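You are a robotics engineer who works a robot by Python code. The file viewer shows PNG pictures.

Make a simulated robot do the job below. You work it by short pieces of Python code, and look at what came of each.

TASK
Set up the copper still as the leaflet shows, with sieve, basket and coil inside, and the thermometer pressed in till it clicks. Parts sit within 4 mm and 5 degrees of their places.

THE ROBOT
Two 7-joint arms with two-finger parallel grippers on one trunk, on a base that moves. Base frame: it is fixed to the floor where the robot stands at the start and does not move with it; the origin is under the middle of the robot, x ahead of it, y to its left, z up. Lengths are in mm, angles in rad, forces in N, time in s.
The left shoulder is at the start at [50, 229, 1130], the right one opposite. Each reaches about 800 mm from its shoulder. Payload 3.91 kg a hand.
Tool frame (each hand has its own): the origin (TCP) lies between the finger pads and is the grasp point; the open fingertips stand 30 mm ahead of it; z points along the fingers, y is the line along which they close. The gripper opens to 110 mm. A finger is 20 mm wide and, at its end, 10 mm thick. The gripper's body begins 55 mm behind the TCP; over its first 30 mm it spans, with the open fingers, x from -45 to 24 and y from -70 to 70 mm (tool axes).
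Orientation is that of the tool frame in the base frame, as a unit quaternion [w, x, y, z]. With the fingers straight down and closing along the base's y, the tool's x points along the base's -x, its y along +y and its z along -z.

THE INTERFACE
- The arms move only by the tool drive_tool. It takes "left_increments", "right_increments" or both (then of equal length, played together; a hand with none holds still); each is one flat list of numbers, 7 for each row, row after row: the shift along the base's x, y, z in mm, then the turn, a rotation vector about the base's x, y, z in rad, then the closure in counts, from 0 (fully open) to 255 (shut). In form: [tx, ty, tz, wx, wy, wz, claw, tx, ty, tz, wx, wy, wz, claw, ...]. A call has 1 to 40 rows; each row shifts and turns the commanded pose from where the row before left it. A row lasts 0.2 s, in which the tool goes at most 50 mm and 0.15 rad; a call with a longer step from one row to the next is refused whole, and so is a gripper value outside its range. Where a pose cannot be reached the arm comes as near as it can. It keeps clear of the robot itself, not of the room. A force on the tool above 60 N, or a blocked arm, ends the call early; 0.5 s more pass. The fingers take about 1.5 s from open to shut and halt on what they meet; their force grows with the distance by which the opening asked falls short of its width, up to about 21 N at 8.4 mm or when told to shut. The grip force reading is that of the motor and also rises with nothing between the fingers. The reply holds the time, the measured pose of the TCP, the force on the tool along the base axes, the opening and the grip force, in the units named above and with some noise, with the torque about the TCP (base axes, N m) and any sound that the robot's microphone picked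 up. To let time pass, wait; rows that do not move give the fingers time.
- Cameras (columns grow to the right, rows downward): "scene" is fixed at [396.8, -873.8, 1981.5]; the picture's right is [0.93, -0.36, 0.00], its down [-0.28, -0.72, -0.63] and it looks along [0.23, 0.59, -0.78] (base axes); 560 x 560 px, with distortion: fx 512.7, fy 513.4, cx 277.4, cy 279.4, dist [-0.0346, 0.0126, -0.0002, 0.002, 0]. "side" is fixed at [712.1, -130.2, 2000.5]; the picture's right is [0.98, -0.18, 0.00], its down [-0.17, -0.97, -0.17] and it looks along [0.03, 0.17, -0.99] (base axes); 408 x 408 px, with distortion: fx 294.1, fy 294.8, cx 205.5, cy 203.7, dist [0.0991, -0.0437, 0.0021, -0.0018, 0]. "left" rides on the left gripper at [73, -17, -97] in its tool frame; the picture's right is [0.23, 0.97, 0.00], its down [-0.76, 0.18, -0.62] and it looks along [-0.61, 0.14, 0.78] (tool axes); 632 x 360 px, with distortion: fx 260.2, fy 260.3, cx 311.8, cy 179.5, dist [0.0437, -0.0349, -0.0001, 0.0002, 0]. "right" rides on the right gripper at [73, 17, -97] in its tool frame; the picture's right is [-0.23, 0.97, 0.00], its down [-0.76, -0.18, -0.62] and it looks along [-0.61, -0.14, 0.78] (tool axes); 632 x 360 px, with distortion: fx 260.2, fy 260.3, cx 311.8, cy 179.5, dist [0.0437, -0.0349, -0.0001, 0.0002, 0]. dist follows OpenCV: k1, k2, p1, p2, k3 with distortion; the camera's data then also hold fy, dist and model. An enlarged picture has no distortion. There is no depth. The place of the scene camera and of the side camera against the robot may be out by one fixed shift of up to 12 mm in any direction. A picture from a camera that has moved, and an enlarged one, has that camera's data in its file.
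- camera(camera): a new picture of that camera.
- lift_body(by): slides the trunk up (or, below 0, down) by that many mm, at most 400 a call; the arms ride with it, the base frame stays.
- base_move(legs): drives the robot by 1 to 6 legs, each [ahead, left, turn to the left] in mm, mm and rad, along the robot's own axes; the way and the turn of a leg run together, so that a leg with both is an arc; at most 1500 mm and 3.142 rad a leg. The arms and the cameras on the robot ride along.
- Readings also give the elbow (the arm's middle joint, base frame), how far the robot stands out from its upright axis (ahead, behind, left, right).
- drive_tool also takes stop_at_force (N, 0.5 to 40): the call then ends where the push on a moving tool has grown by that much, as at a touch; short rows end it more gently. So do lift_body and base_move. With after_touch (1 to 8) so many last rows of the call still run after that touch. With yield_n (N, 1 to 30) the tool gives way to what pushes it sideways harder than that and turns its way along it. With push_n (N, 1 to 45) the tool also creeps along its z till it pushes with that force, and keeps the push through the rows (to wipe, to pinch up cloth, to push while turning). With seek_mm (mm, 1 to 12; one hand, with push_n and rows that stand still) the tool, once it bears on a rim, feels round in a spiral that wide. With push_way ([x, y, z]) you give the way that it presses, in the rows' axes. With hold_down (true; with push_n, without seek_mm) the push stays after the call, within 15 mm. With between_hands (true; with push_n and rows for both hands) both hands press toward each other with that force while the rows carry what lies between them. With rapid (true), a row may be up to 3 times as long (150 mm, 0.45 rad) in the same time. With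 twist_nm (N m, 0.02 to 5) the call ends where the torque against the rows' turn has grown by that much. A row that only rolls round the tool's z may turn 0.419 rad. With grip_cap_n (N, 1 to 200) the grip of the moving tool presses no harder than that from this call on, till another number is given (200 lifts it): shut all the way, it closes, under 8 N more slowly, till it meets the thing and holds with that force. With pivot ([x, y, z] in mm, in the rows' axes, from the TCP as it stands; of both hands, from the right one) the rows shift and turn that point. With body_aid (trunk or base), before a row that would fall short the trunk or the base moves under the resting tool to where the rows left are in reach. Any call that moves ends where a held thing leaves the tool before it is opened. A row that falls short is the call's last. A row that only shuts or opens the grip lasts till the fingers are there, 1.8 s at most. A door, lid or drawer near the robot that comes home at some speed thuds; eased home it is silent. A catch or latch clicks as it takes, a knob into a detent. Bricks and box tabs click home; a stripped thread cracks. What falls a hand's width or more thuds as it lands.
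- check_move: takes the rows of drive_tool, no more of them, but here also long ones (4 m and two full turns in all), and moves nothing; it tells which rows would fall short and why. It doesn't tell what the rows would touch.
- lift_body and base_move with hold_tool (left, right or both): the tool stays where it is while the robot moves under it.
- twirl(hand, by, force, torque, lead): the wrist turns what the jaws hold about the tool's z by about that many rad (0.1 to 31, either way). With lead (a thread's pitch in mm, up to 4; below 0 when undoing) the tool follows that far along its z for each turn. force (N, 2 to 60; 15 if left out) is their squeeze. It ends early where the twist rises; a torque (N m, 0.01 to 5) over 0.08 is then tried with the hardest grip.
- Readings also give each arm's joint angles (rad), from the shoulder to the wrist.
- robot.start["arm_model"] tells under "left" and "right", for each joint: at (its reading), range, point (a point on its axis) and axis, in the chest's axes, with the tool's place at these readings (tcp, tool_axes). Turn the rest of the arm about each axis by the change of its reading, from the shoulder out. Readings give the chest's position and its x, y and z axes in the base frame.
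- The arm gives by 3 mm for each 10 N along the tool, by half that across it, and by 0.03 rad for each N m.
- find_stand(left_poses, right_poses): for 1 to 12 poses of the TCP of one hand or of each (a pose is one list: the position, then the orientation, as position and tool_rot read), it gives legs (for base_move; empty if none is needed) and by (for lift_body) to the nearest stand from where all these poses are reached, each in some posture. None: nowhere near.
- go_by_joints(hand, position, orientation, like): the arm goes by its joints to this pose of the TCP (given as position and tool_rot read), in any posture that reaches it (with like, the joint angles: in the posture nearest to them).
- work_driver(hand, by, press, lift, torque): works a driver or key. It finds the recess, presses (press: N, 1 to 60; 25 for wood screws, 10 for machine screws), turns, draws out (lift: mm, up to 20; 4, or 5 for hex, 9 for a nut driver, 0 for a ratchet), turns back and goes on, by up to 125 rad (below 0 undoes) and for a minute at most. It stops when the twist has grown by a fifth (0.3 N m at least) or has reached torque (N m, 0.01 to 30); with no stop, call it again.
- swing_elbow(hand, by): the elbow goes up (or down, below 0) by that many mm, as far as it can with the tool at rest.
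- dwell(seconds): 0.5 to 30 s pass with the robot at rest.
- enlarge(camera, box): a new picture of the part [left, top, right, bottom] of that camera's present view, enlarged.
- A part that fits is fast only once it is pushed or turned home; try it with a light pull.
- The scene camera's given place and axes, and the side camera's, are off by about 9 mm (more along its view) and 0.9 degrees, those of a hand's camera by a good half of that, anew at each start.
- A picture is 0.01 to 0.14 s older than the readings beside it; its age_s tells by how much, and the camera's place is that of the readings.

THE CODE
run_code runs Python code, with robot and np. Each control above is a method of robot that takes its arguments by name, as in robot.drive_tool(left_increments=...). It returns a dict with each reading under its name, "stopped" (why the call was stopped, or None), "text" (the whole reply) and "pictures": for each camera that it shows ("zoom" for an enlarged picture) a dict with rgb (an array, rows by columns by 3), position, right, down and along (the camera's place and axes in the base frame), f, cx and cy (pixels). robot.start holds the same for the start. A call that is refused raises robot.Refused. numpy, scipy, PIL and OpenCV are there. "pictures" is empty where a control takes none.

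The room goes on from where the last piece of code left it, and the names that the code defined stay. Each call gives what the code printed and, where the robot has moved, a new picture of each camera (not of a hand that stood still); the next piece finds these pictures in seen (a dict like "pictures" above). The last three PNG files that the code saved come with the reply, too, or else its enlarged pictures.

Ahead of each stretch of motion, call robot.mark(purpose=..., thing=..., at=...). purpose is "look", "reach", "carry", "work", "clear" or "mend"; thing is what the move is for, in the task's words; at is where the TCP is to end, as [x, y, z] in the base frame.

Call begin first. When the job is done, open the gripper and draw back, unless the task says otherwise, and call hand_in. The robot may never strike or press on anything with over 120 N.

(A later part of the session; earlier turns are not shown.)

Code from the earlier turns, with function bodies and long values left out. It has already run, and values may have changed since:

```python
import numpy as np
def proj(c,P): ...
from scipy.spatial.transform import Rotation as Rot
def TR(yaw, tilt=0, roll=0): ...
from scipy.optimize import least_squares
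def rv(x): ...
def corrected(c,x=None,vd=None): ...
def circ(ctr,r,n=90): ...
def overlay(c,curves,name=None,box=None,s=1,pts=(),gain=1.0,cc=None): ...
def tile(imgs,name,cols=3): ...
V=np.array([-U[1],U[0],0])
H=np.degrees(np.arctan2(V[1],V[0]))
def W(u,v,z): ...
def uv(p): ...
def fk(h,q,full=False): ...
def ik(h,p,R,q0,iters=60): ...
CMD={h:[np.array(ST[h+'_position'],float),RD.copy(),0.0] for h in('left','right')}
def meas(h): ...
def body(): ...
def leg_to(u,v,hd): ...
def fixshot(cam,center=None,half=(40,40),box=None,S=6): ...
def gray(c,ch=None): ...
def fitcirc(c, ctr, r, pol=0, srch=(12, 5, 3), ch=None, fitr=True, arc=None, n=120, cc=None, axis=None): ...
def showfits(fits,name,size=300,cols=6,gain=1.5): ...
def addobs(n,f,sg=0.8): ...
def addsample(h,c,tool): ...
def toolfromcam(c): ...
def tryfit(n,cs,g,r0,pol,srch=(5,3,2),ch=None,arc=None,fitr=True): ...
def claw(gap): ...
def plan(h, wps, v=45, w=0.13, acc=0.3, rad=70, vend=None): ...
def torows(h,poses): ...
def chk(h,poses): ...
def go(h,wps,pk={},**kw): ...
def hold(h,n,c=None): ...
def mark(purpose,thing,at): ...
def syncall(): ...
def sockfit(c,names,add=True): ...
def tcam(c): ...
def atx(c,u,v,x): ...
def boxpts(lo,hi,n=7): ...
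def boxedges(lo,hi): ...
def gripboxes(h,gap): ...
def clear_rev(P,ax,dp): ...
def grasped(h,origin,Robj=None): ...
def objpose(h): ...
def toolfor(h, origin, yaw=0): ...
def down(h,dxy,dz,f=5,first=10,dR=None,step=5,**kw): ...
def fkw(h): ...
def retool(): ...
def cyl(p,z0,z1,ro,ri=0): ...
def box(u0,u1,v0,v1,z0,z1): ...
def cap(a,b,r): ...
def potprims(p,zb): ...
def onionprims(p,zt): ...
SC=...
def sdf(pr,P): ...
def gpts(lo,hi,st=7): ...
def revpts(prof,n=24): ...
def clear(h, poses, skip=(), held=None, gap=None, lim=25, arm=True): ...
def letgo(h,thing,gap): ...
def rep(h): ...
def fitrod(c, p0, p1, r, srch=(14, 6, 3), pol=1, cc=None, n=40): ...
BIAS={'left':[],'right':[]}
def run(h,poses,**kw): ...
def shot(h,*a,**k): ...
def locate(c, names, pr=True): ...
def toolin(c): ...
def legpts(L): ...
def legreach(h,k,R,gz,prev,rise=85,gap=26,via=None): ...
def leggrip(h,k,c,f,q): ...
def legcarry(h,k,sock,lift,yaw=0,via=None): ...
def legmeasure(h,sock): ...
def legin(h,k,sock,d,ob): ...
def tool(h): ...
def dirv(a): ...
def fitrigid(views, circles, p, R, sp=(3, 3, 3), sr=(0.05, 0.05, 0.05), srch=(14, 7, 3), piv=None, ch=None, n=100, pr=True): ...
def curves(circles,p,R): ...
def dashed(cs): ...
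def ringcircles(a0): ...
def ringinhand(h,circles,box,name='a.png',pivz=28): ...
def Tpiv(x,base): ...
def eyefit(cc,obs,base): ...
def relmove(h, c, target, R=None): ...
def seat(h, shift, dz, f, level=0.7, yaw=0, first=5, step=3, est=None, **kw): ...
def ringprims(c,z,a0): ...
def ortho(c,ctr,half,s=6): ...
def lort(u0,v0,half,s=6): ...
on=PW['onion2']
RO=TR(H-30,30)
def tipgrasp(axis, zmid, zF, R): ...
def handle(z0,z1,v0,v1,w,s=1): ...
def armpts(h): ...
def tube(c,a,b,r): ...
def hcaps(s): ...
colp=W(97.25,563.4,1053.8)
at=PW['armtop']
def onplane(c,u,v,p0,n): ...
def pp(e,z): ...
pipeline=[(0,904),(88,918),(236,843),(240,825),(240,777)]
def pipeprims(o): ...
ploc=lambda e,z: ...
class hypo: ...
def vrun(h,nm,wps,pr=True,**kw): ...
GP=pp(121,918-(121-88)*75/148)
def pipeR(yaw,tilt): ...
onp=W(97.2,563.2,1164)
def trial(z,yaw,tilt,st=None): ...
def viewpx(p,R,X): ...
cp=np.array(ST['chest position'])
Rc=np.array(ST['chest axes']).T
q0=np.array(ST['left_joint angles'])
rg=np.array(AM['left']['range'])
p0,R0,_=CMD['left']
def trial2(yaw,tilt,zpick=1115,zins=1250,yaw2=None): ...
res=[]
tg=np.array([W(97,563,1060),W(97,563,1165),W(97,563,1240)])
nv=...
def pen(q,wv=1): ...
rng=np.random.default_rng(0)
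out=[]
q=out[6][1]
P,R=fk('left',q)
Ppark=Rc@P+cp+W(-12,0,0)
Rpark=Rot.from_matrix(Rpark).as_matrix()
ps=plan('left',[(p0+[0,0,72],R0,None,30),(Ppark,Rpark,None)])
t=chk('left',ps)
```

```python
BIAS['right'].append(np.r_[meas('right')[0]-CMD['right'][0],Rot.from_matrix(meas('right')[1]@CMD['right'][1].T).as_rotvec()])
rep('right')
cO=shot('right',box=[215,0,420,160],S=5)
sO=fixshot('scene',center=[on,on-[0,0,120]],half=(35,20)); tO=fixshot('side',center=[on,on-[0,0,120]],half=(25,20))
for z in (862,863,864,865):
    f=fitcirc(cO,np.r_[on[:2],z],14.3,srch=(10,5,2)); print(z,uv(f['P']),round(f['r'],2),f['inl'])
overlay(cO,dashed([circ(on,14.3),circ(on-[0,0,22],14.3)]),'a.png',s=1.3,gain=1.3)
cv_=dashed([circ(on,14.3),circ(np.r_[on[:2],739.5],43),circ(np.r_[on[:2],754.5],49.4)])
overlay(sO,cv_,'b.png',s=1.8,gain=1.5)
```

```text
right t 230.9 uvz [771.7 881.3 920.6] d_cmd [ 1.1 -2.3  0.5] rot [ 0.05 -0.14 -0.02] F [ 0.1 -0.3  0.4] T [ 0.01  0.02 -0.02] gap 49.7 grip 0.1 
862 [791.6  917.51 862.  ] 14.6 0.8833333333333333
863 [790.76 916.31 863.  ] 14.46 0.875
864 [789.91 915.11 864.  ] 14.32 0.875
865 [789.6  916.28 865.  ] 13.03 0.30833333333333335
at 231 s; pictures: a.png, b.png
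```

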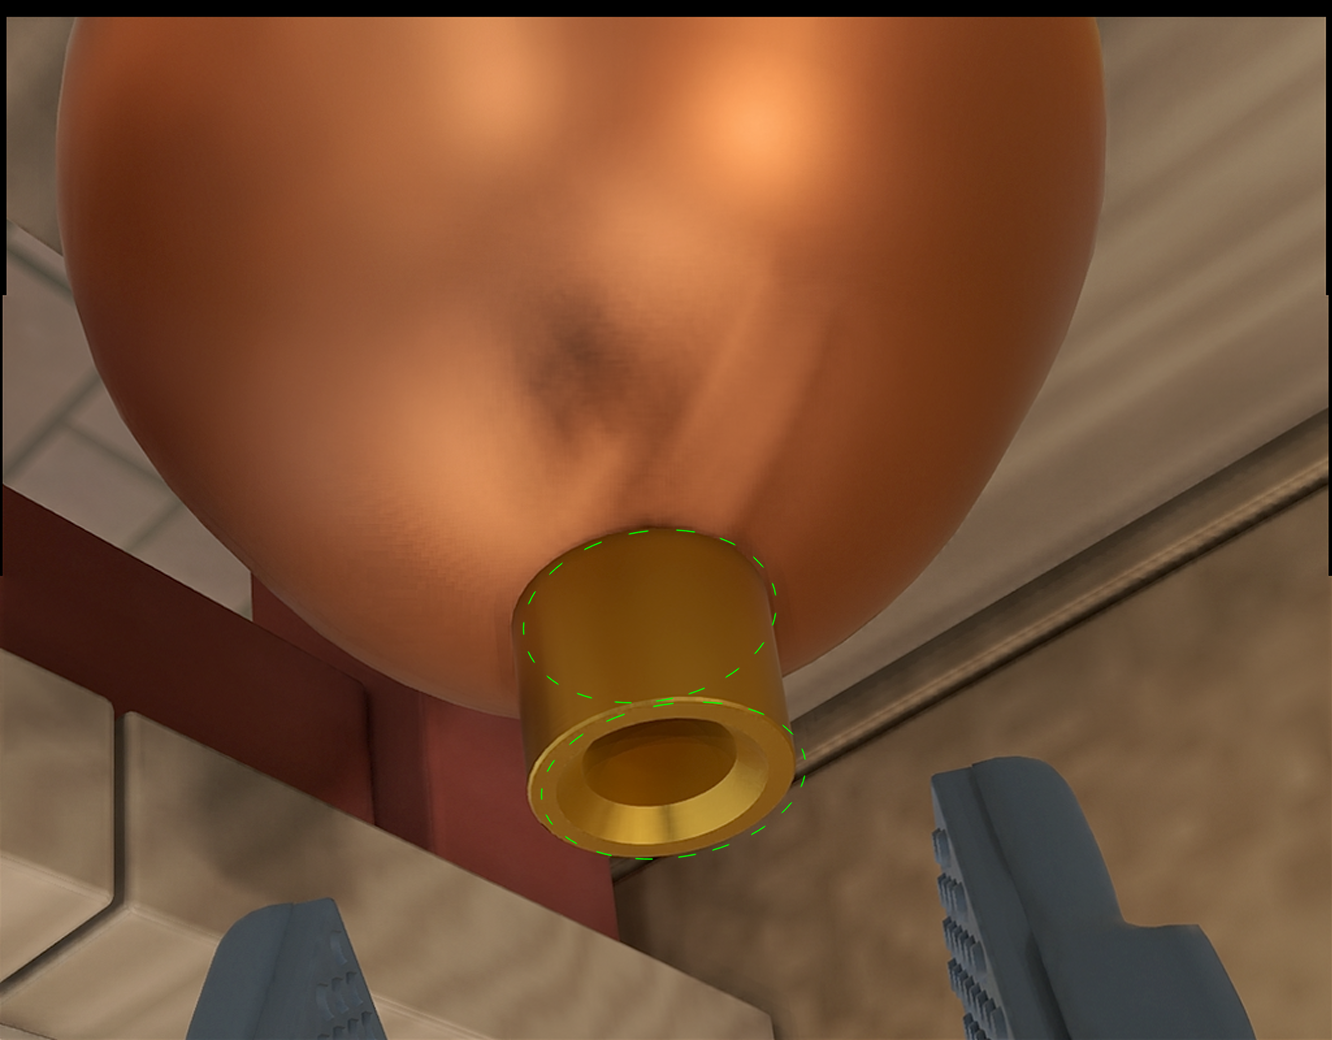

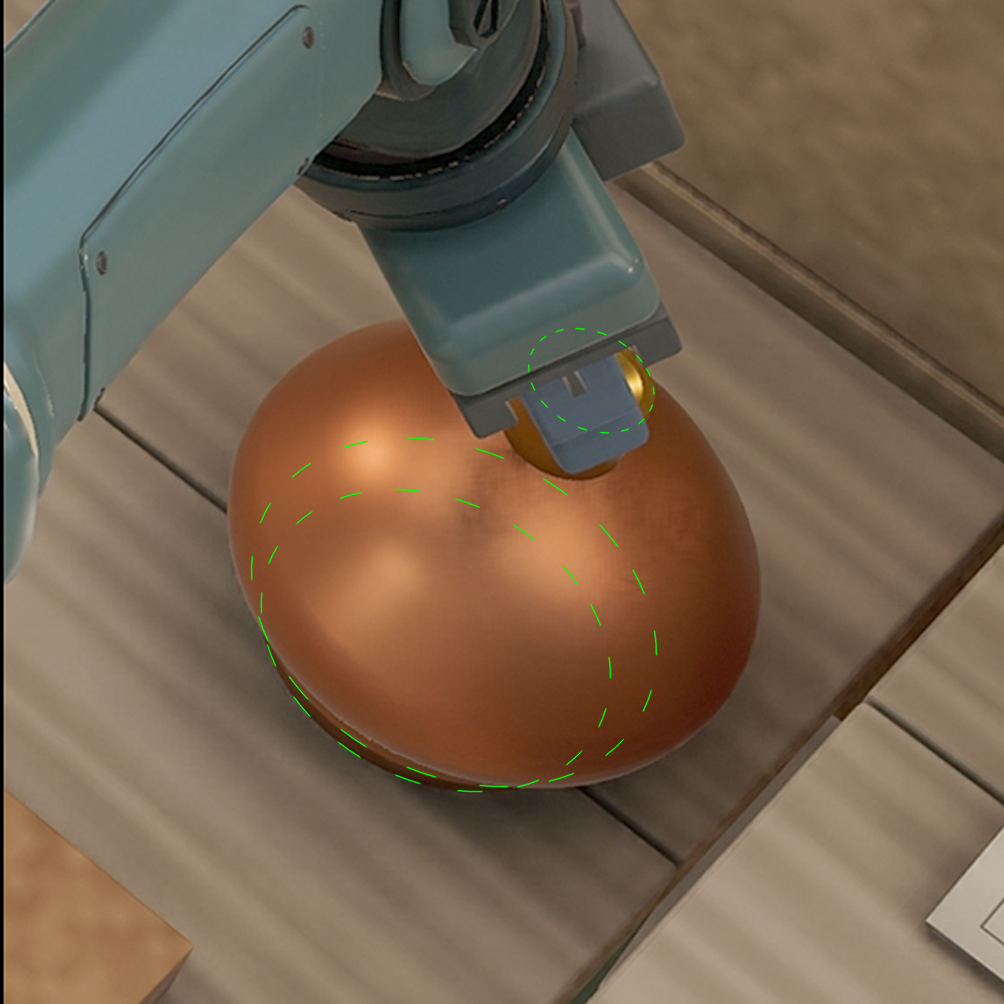

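```python
on=W(790.7,916.2,863.1)
g=relmove('right',cO,tipgrasp(on,853,847.5,RO),RO)
ps=plan('right',[(g[0],g[1],claw(44))],v=25); ps.append((g[0],g[1],255))
mark('reach','onion head',g[0])
r=run('right',ps)
cO2=shot('right',box=[190,0,440,200],S=4)
fo=fitcirc(cO2,on,14.4,srch=(10,5,2),arc=[(-50,50),(140,220)]); print(uv(fo['P']),round(fo['r'],2),fo['inl'])
overlay(cO2,dashed([circ(on,14.3),circ(on-[0,0,22],14.3)]),'a.png',s=1.3,gain=1.3)
```

```text
right t 233.0 uvz [783.4 906.9 873.2] d_cmd [-0.5 -0.9  0.3] rot [-0.   -0.2  -0.05] F [-0.3 -0.1 -0.4] T [ 0.01 -0.    0.  ] gap 27.3 grip 21.4 
[789.29 916.44 863.1 ] 13.97 0.9491525423728814
at 233 s; pictures: scene, right, side, a.png
```

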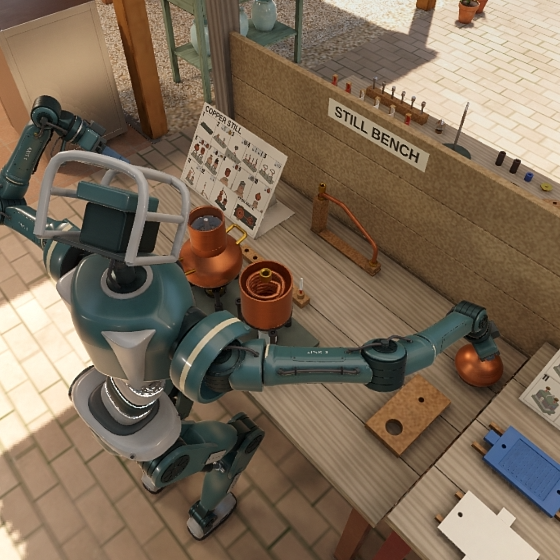

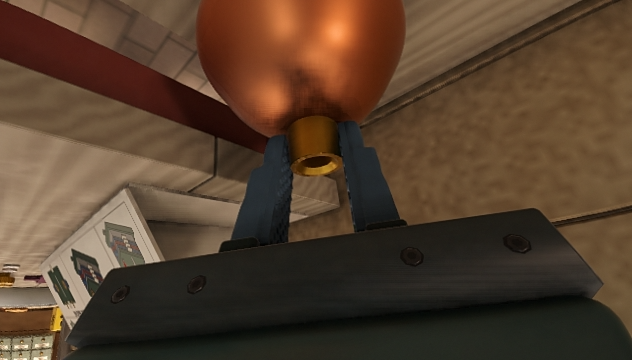

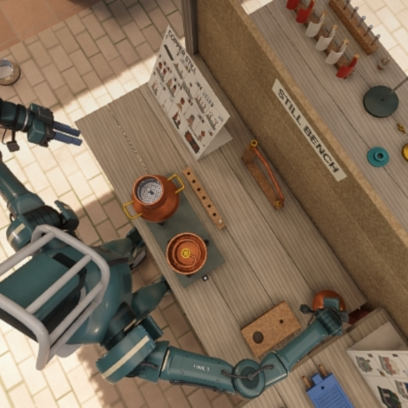

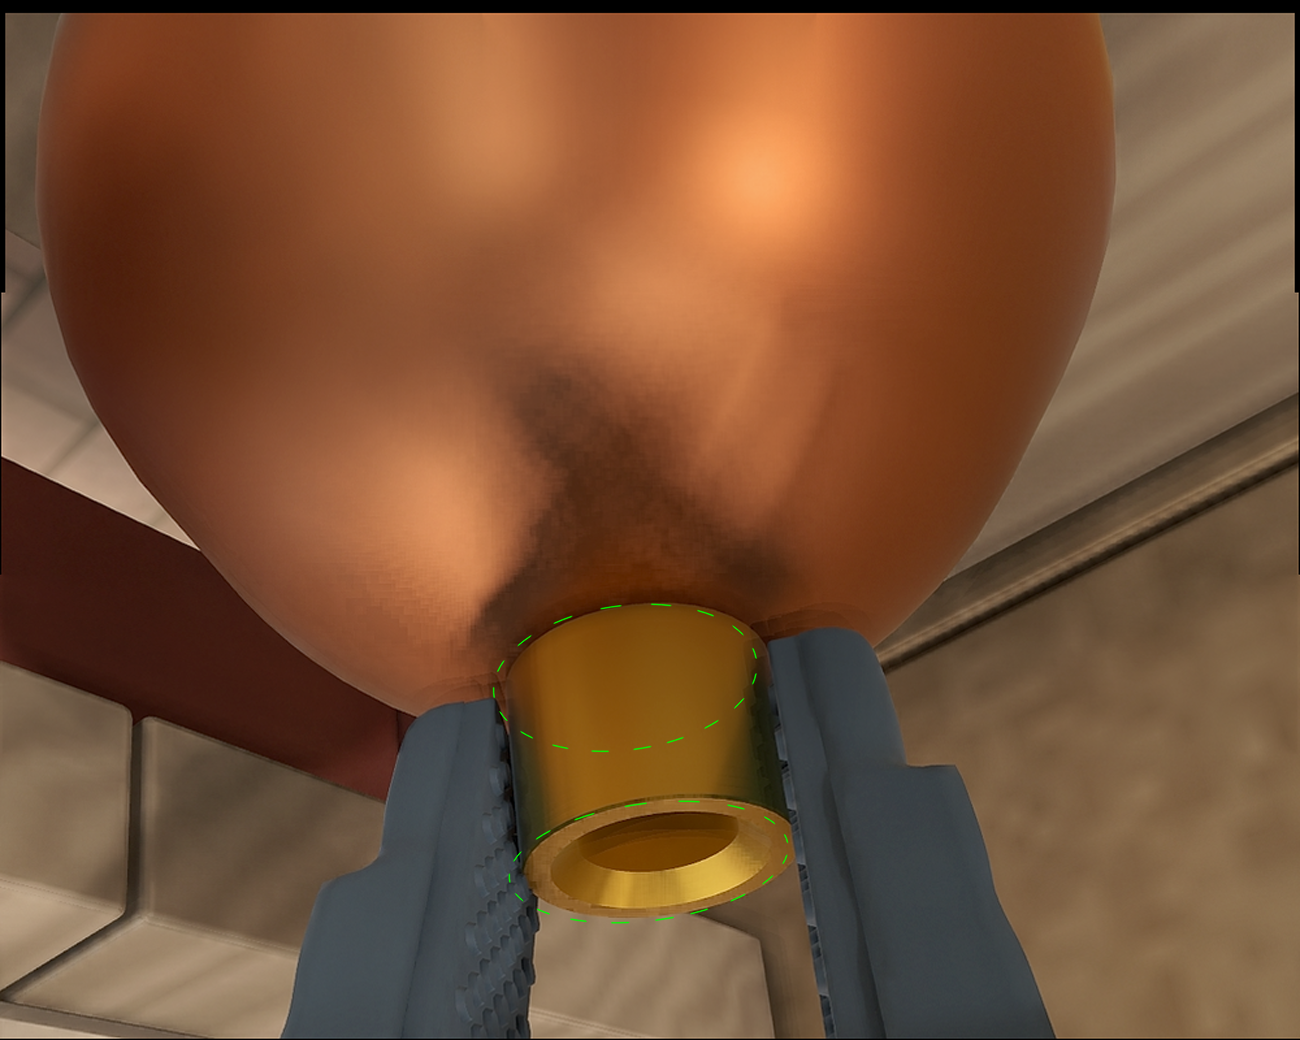

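```python
grasped('right',W(789.5,916.5,863.1)); SC.pop('onion',None)
onpts=np.concatenate([circ([0,0,z],r_,24) for z,r_ in ((0,14),(-22,14),(-45,48),(-70,62),(-108.6,50),(-123.6,44))])
pt,Rt=toolfor('right',colp+[0,0,123.6+11],45)
p0,R0,_=CMD['right']
ps=plan('right',[(p0+[0,0,55]-V*8,R0,None,45),(W(420,740,1195),None,None,170),(pt+[0,0,30],Rt,None,25),(pt,Rt,None)],v=42,acc=0.22)
clear('right',ps,held=onpts,gap=27); t=chk('right',ps); print(t)
if t.startswith('every'):
    mark('carry','onion head',pt-[0,0,26])
    r=run('right',ps); body()
    po,Ro=objpose('right'); print(uv(po),uv(Ro[:,2]))
    cO3=shot('right',box=[190,0,440,200],S=4); cV=shot('left',box=[60,0,260,130],S=5)
    sO3=fixshot('scene',center=[po,colp-[0,0,30]],half=(35,15))
    cv_=dashed([po+circ([0,0,0],14.3)@Ro.T,po+circ([0,0,-108.6],49.4)@Ro.T,po+circ([0,0,-123.6],43)@Ro.T,circ(colp,49.4),circ(colp,46.5)])
    tile([cO2['rgb'],cO3['rgb']],'a.png',2); overlay(cV,cv_,'b.png',s=1.5,gain=1.3); overlay(sO3,cv_,'c.png',s=2,gain=1.3)
```

```text
in tool [-4.61 -0.17 14.41]
clear: held-table 7.6@0.0, held-col 11.0@1.0
   rows 26 q end [ 2.49 -0.09 -1.59  1.52 -1.18  1.48 -1.66] q7 -2.49 -1.66 elbow [ 423.  491. 1359.]
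every row is in reach
right t 238.6 uvz [  99.9  550.3 1197.6] d_cmd [-0.  -2.2 -1. ] rot [-0.02 -0.09  0.08] F [-0.7  0.2 -2.5] T [-0.03 -0.02 -0.01] gap 27.6 grip 21.1 
base uv [272.9 231.1] hd 7.6 chest z 1113.7 elbows [-264.  185. 1076.] [ 422.  492. 1355.] qL [2.527, 1.773, -1.543, 2.131, -0.974, 1.724, -2.67] qR [2.491, -0.093, -1.583, 1.515, -1.173, 1.484, -1.656]
[  97.36  561.43 1187.74] [-0.  0.  1.]
at 239 s; pictures: scene, right, side, a.png, b.png, c.png
```

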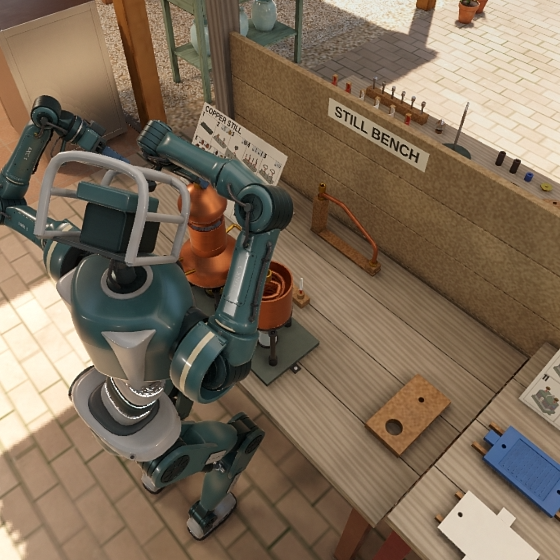

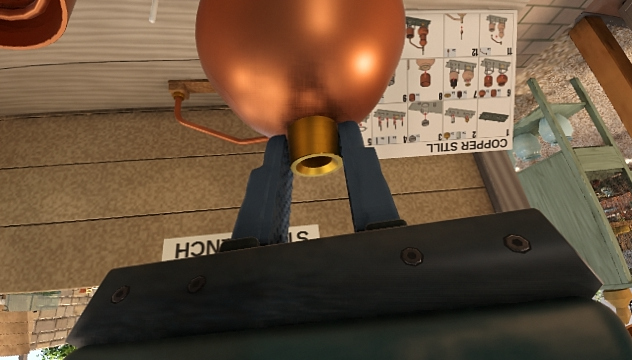

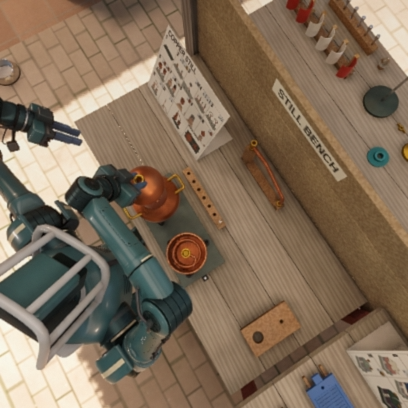

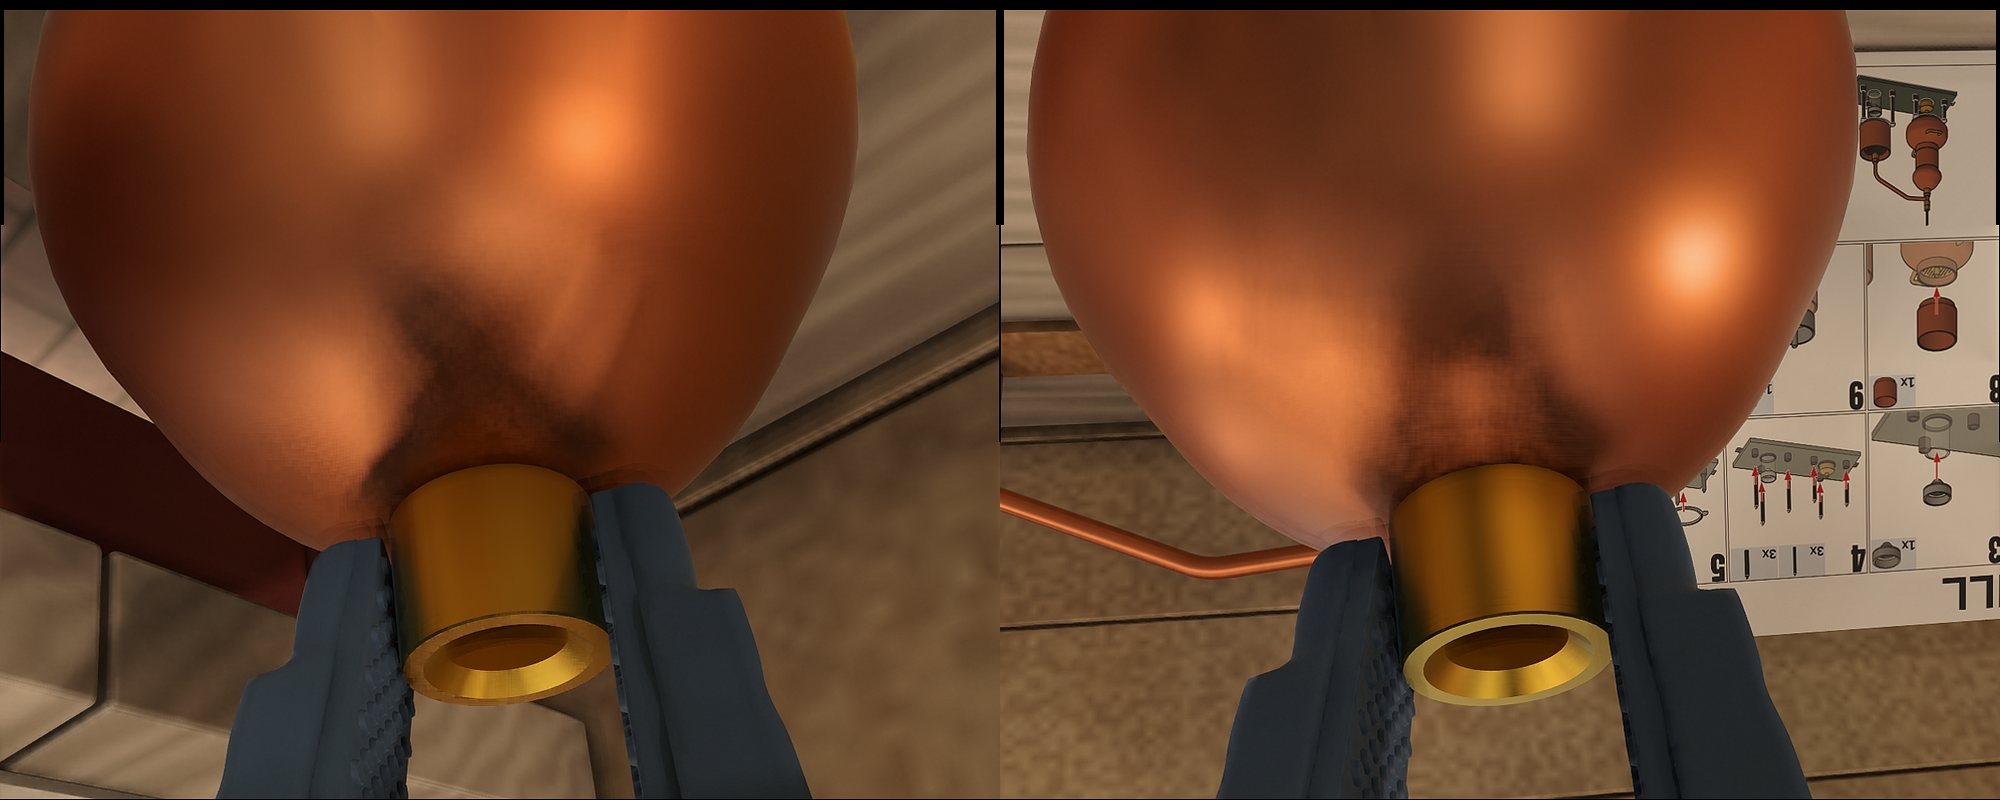

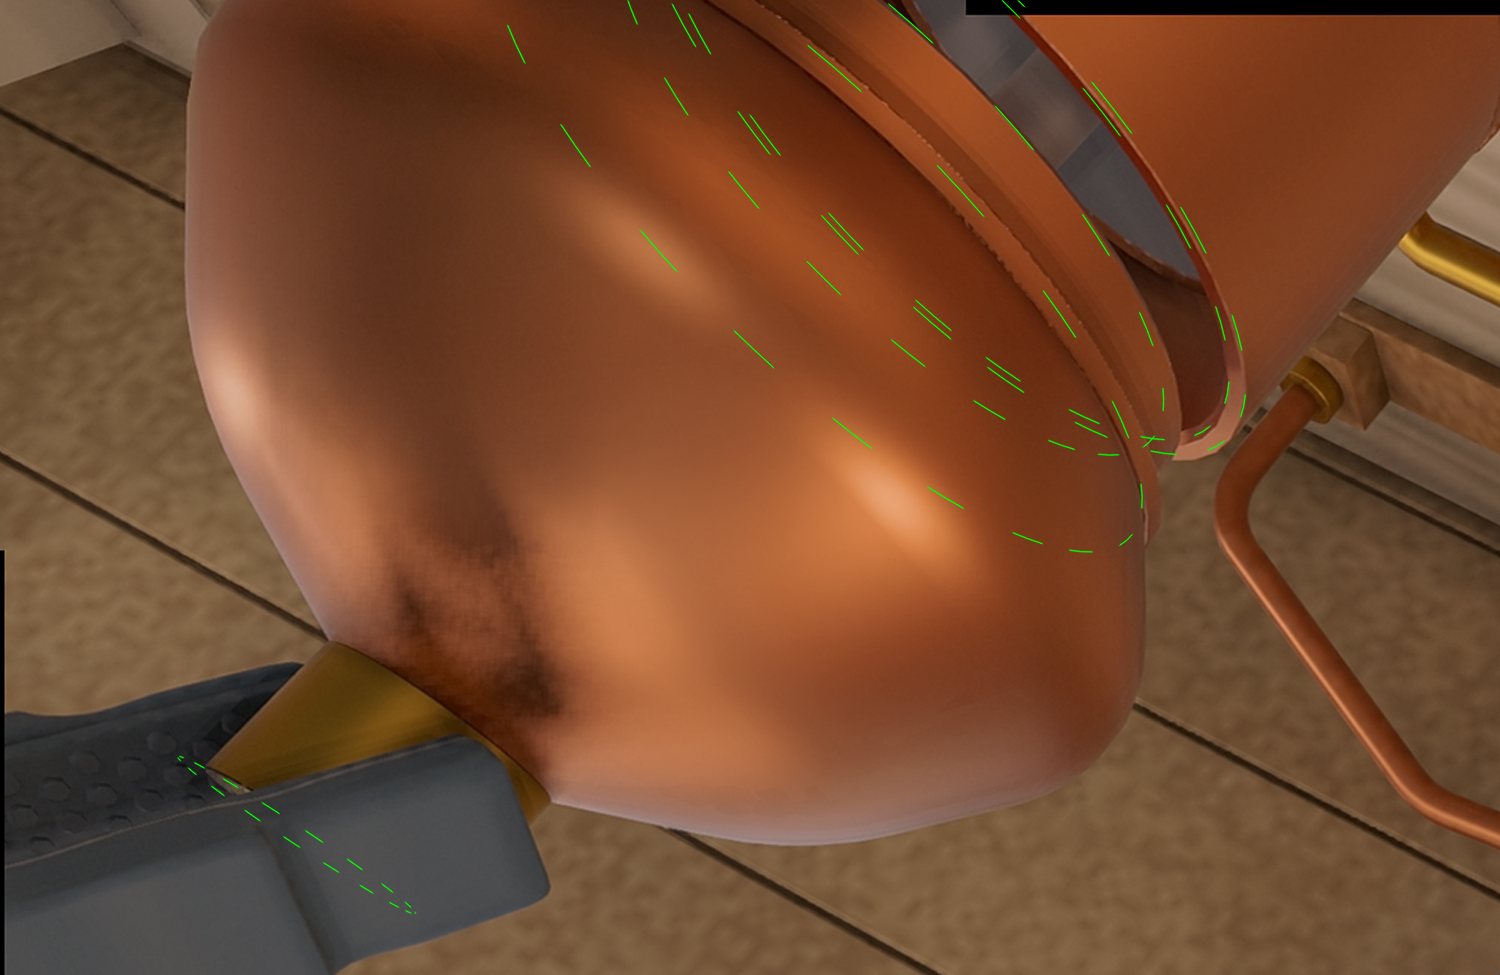

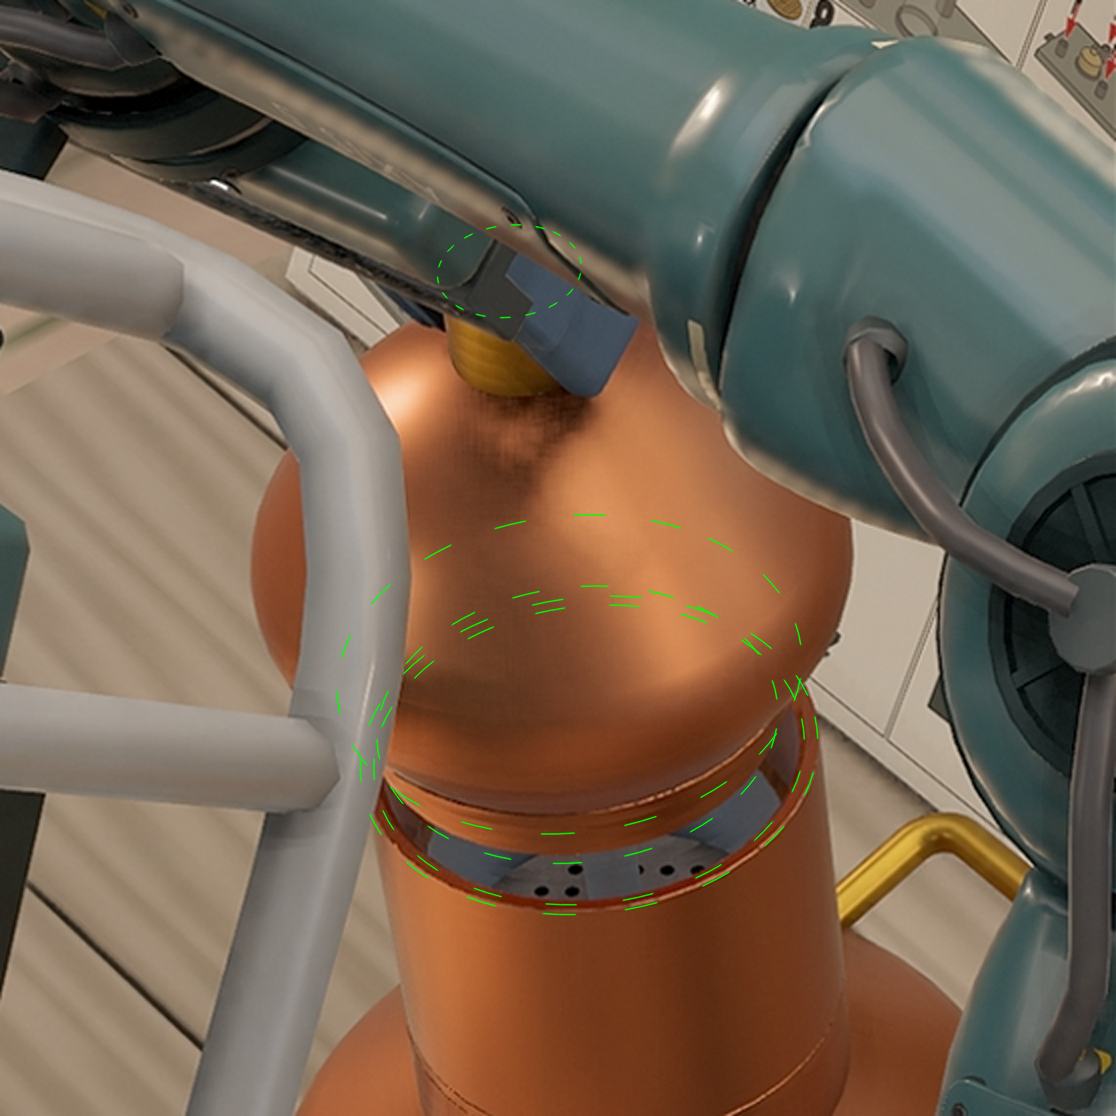

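```python
views=[(cV,corrected(cV)),(sO3,corrected(sO3))]
pc_,_=fitrigid([views[0]],[([0,0,0],49.4,0,[(10,100)]),([0,0,-1.5],45,0,[(10,70)])],colp,np.eye(3),sr=(1e-4,)*3,sp=(1,1,1),srch=(8,4,2)); print('col in left',uv(pc_))
foot0=po+W(0,2.3,-123.6+1)
for rr in (42,42.7,43.4,44):
    def res(x):
        e=[]
        for (c,cc),pts,s_ in ((views[0],[(945,48),(1000,107),(1057,167),(1100,218),(1135,275),(1160,330),(1175,380)],1.5),(views[1],[(440,834),(480,844),(520,849),(560,850),(620,843),(670,829),(720,803),(757,770)],2)):
            C=proj(cc,circ(x,rr,1500)); e+=[np.linalg.norm(C-np.array(p_)/s_,axis=1).min() for p_ in pts]
        return np.array(e)
    s=least_squares(res,foot0,diff_step=1e-4); print(rr,uv(s.x),np.sqrt(2*s.cost/15).round(2))
ft=W(97.3,564,1065.5)
cv_=dashed([circ(ft,43),circ(ft+[0,0,2],44),circ(ft+[0,0,15],44),circ(ft+[0,0,15],49.4),circ(ft+[0,0,18],49.4),circ(colp,49.4)])
overlay(cV,cv_,'b.png',s=3,gain=1.4,box=[500,0,900,400]); overlay(sO3,cv_,'c.png',s=4,gain=1.4,box=[150,310,440,490])
```

```text
fit shift [0. 0. 0.] turn [0. 0. 0.] inl [0.0, 0.0]
col in left [  97.25  563.4  1053.8 ]
42 [  95.2   563.23 1062.81] 1.9
42.7 [  94.98  562.85 1063.46] 1.77
43.4 [  94.74  562.67 1064.08] 1.73
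44 [  94.5   562.54 1064.6 ] 1.77
at 239 s; pictures: b.png, c.png
```

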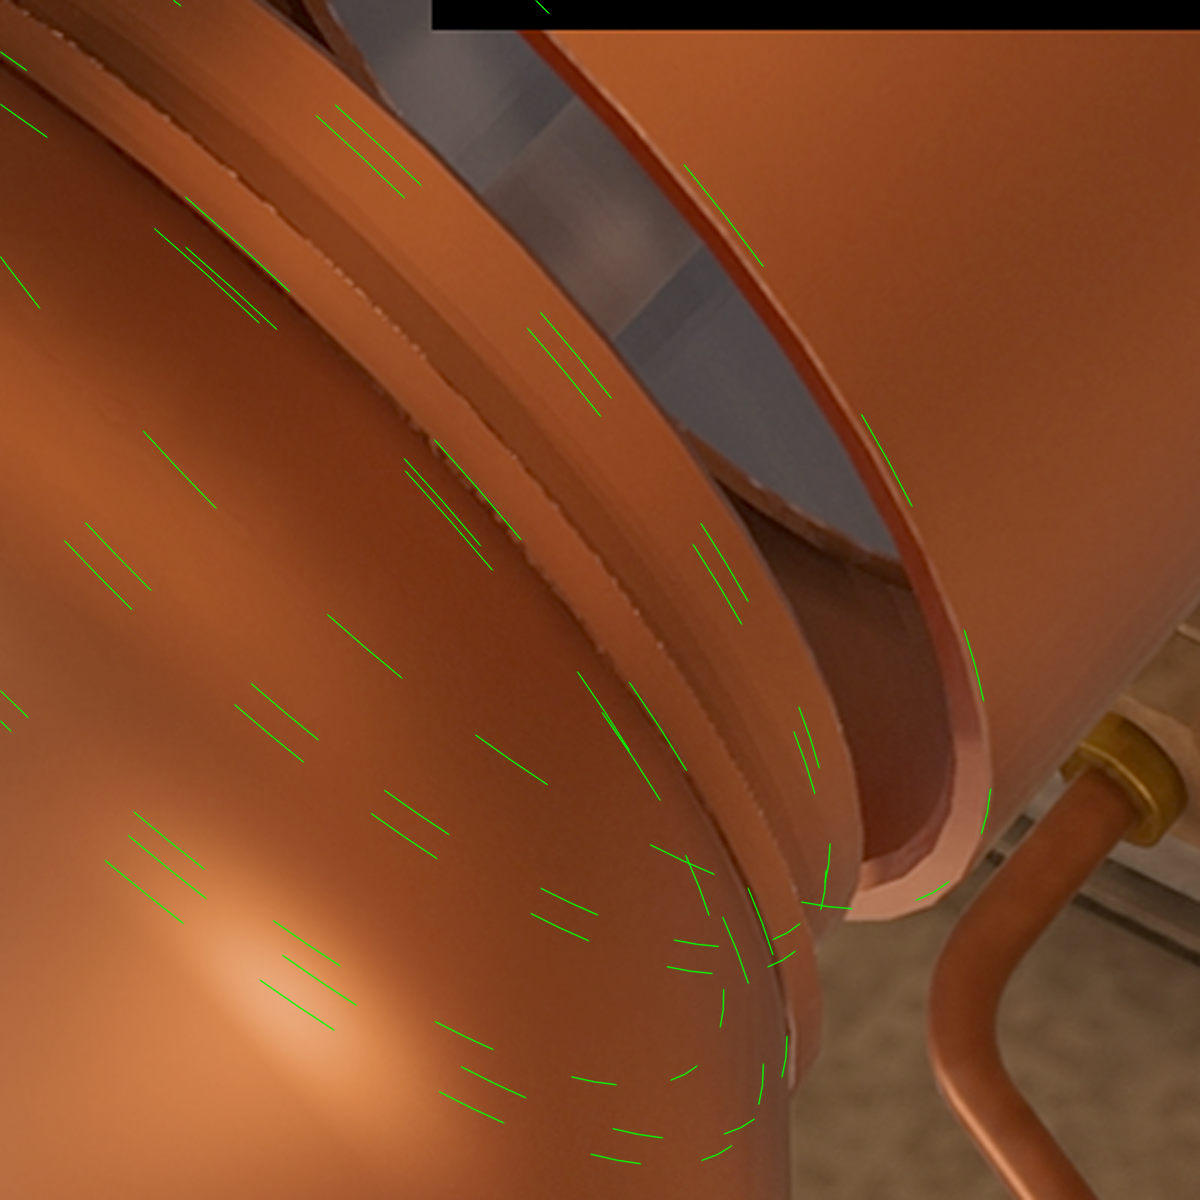

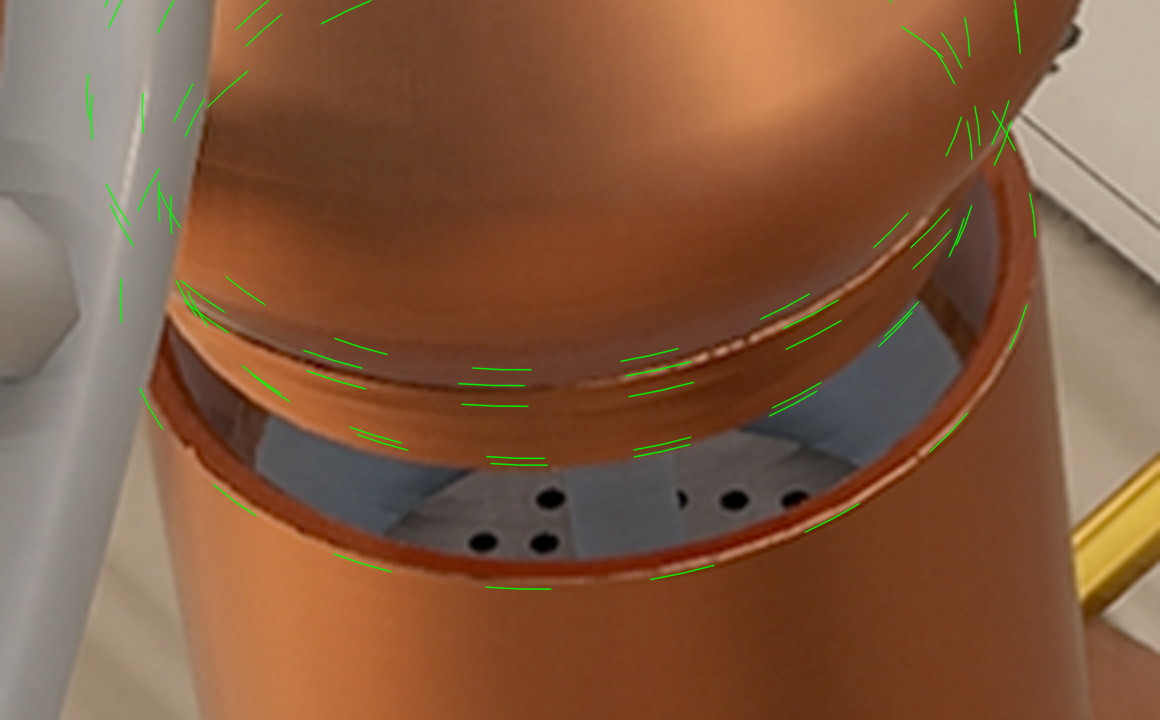

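```python
r=seat('right',W(1.7,0.7,0),32,f=6,step=4,first=5,level=0.5)
po,Ro=objpose('right'); print(uv(po),uv(Ro[:,2]))
cV=shot('left',box=[60,0,260,130],S=5); sO4=fixshot('scene',center=[po,colp-[0,0,30]],half=(35,15))
overlay(cV,dashed([circ(colp,49.4)]),'b.png',s=1.5,gain=1.3); overlay(sO4,[],'c.png',s=2,gain=1.3)
```

```text
right t 241.0 uvz [ 100.3  551.1 1174.2] d_cmd [-1.3 -2.1  7.6] rot [-0.02 -0.14  0.08] F [ 0.4 -0.5 -1.7] T [-0.04  0.04  0.  ] gap 27.6 grip 21.0 STOP
    stopped in row 9 (right hand): the force on the tool changed by as much as was asked
[  98.08  562.11 1164.04] [-0.  0.  1.]
at 241 s; pictures: scene, right, side, b.png, c.png
```

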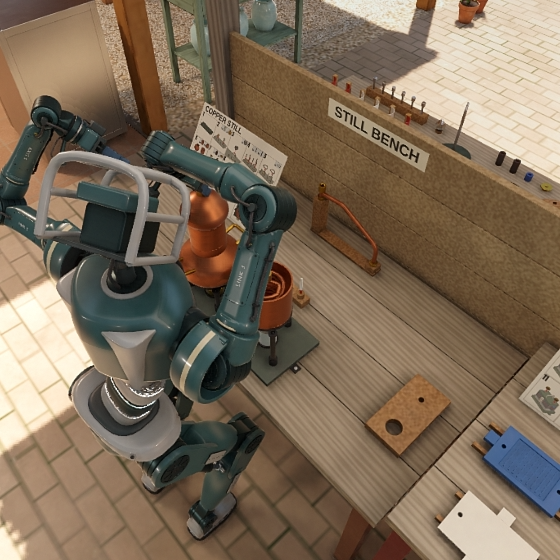

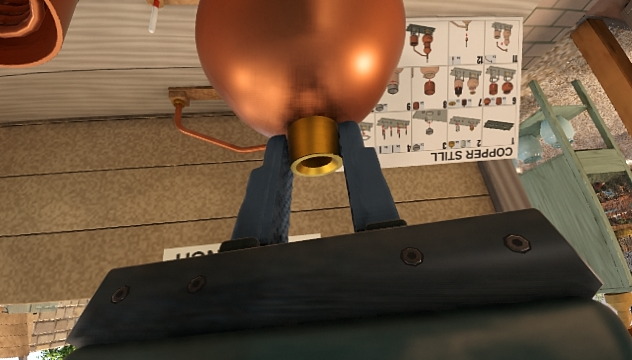

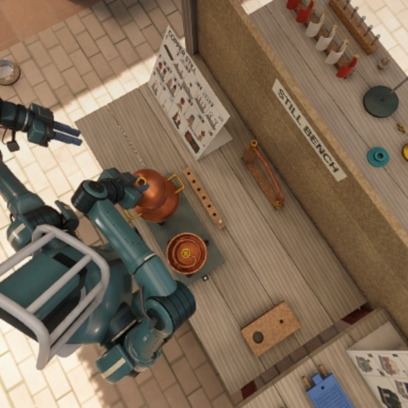

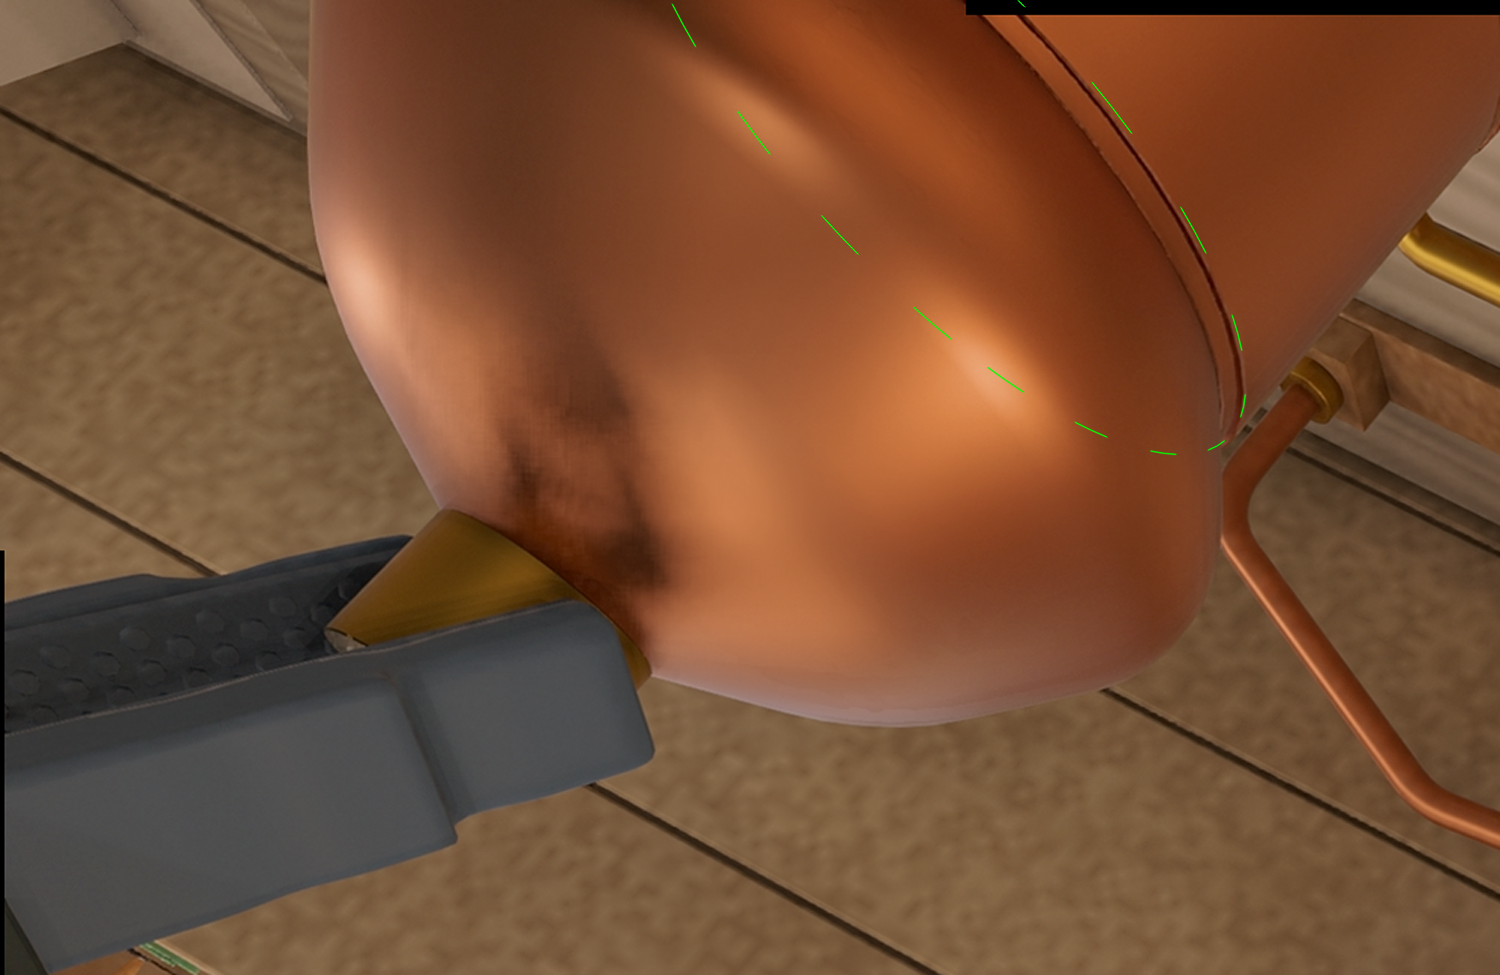

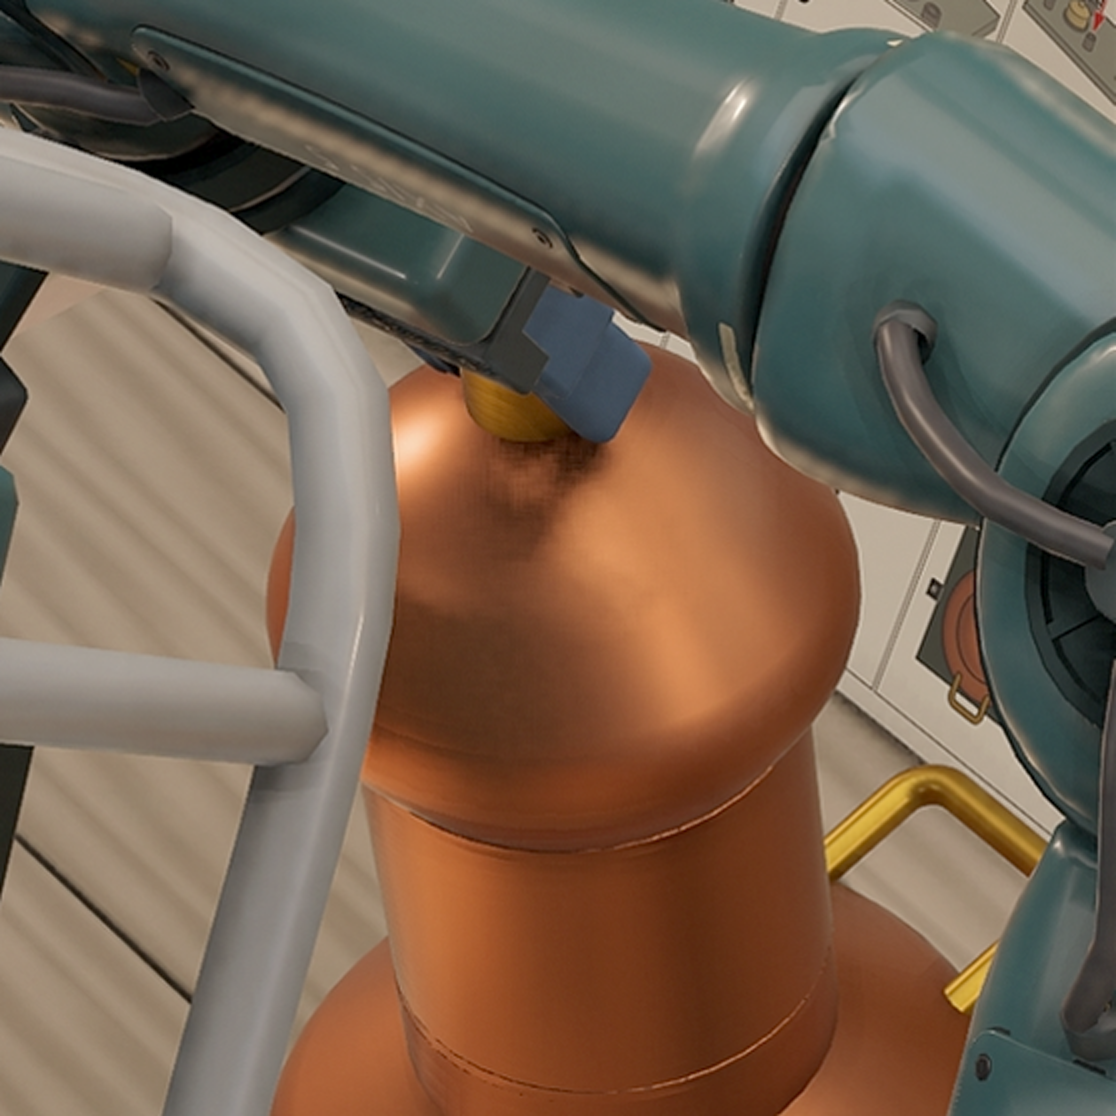

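```python
r=letgo('right','onion head',50)
onp=W(97.0,563.6,1164.2)
SC['onion']=[cyl(onp,1142,1164.2,14.4),cyl(onp,1132,1142,28),cyl(onp,1118,1132,47),cyl(onp,1054,1118,62)]
Rp=pipeR(15,52); gP=GP-Rp[:,2]*13; preP=gP-Rp[:,2]*58
p0,R0,_=CMD['right']
psP=plan('right',[(p0+[0,0,52],R0,claw(50),32),(W(250,730,1185),None,None,110),(gP-Rp[:,2]*130,Rp,claw(40),50),(preP,Rp,claw(40))])
clear('right',psP+[(gP,Rp,claw(36))],lim=45); print(chk('right',psP+[(gP,Rp,claw(36))]))
sP2=fixshot('scene',center=[at,W(356,988,740),W(116,988,740)],half=(15,15))
PL=np.array([pp(*x) for x in pipeline])
overlay(sP2,[PL]+dashed([circ(pp(0,937.2),11.6),circ(pp(240,777.3),12)]),'b.png',s=1.5,gain=1.3,pts=[GP])
```

```text
right t 241.5 uvz [ 100.2  551.1 1174.4] d_cmd [-1.4 -2.1  0.2] rot [-0.02 -0.14  0.08] F [ 0.3  0.7 -0.3] T [ 0.01 -0.    0.02] gap 50.4 grip 0.1 
clear: fing-onion 9.5@0.03, fing-pipe 11.9@1.0, fore-cond 65.8@1.0, elbow-cond 73.4@1.0, upper-cond 73.6@1.0, fore-coil 75.5@1.0
   rows 23 q end [ 1.62  0.12 -2.08  0.87 -2.05  0.57  0.08] q7 -1.69 0.37 elbow [ 472.  623. 1120.]
every row is in reach
at 242 s; pictures: scene, right, side, b.png
```

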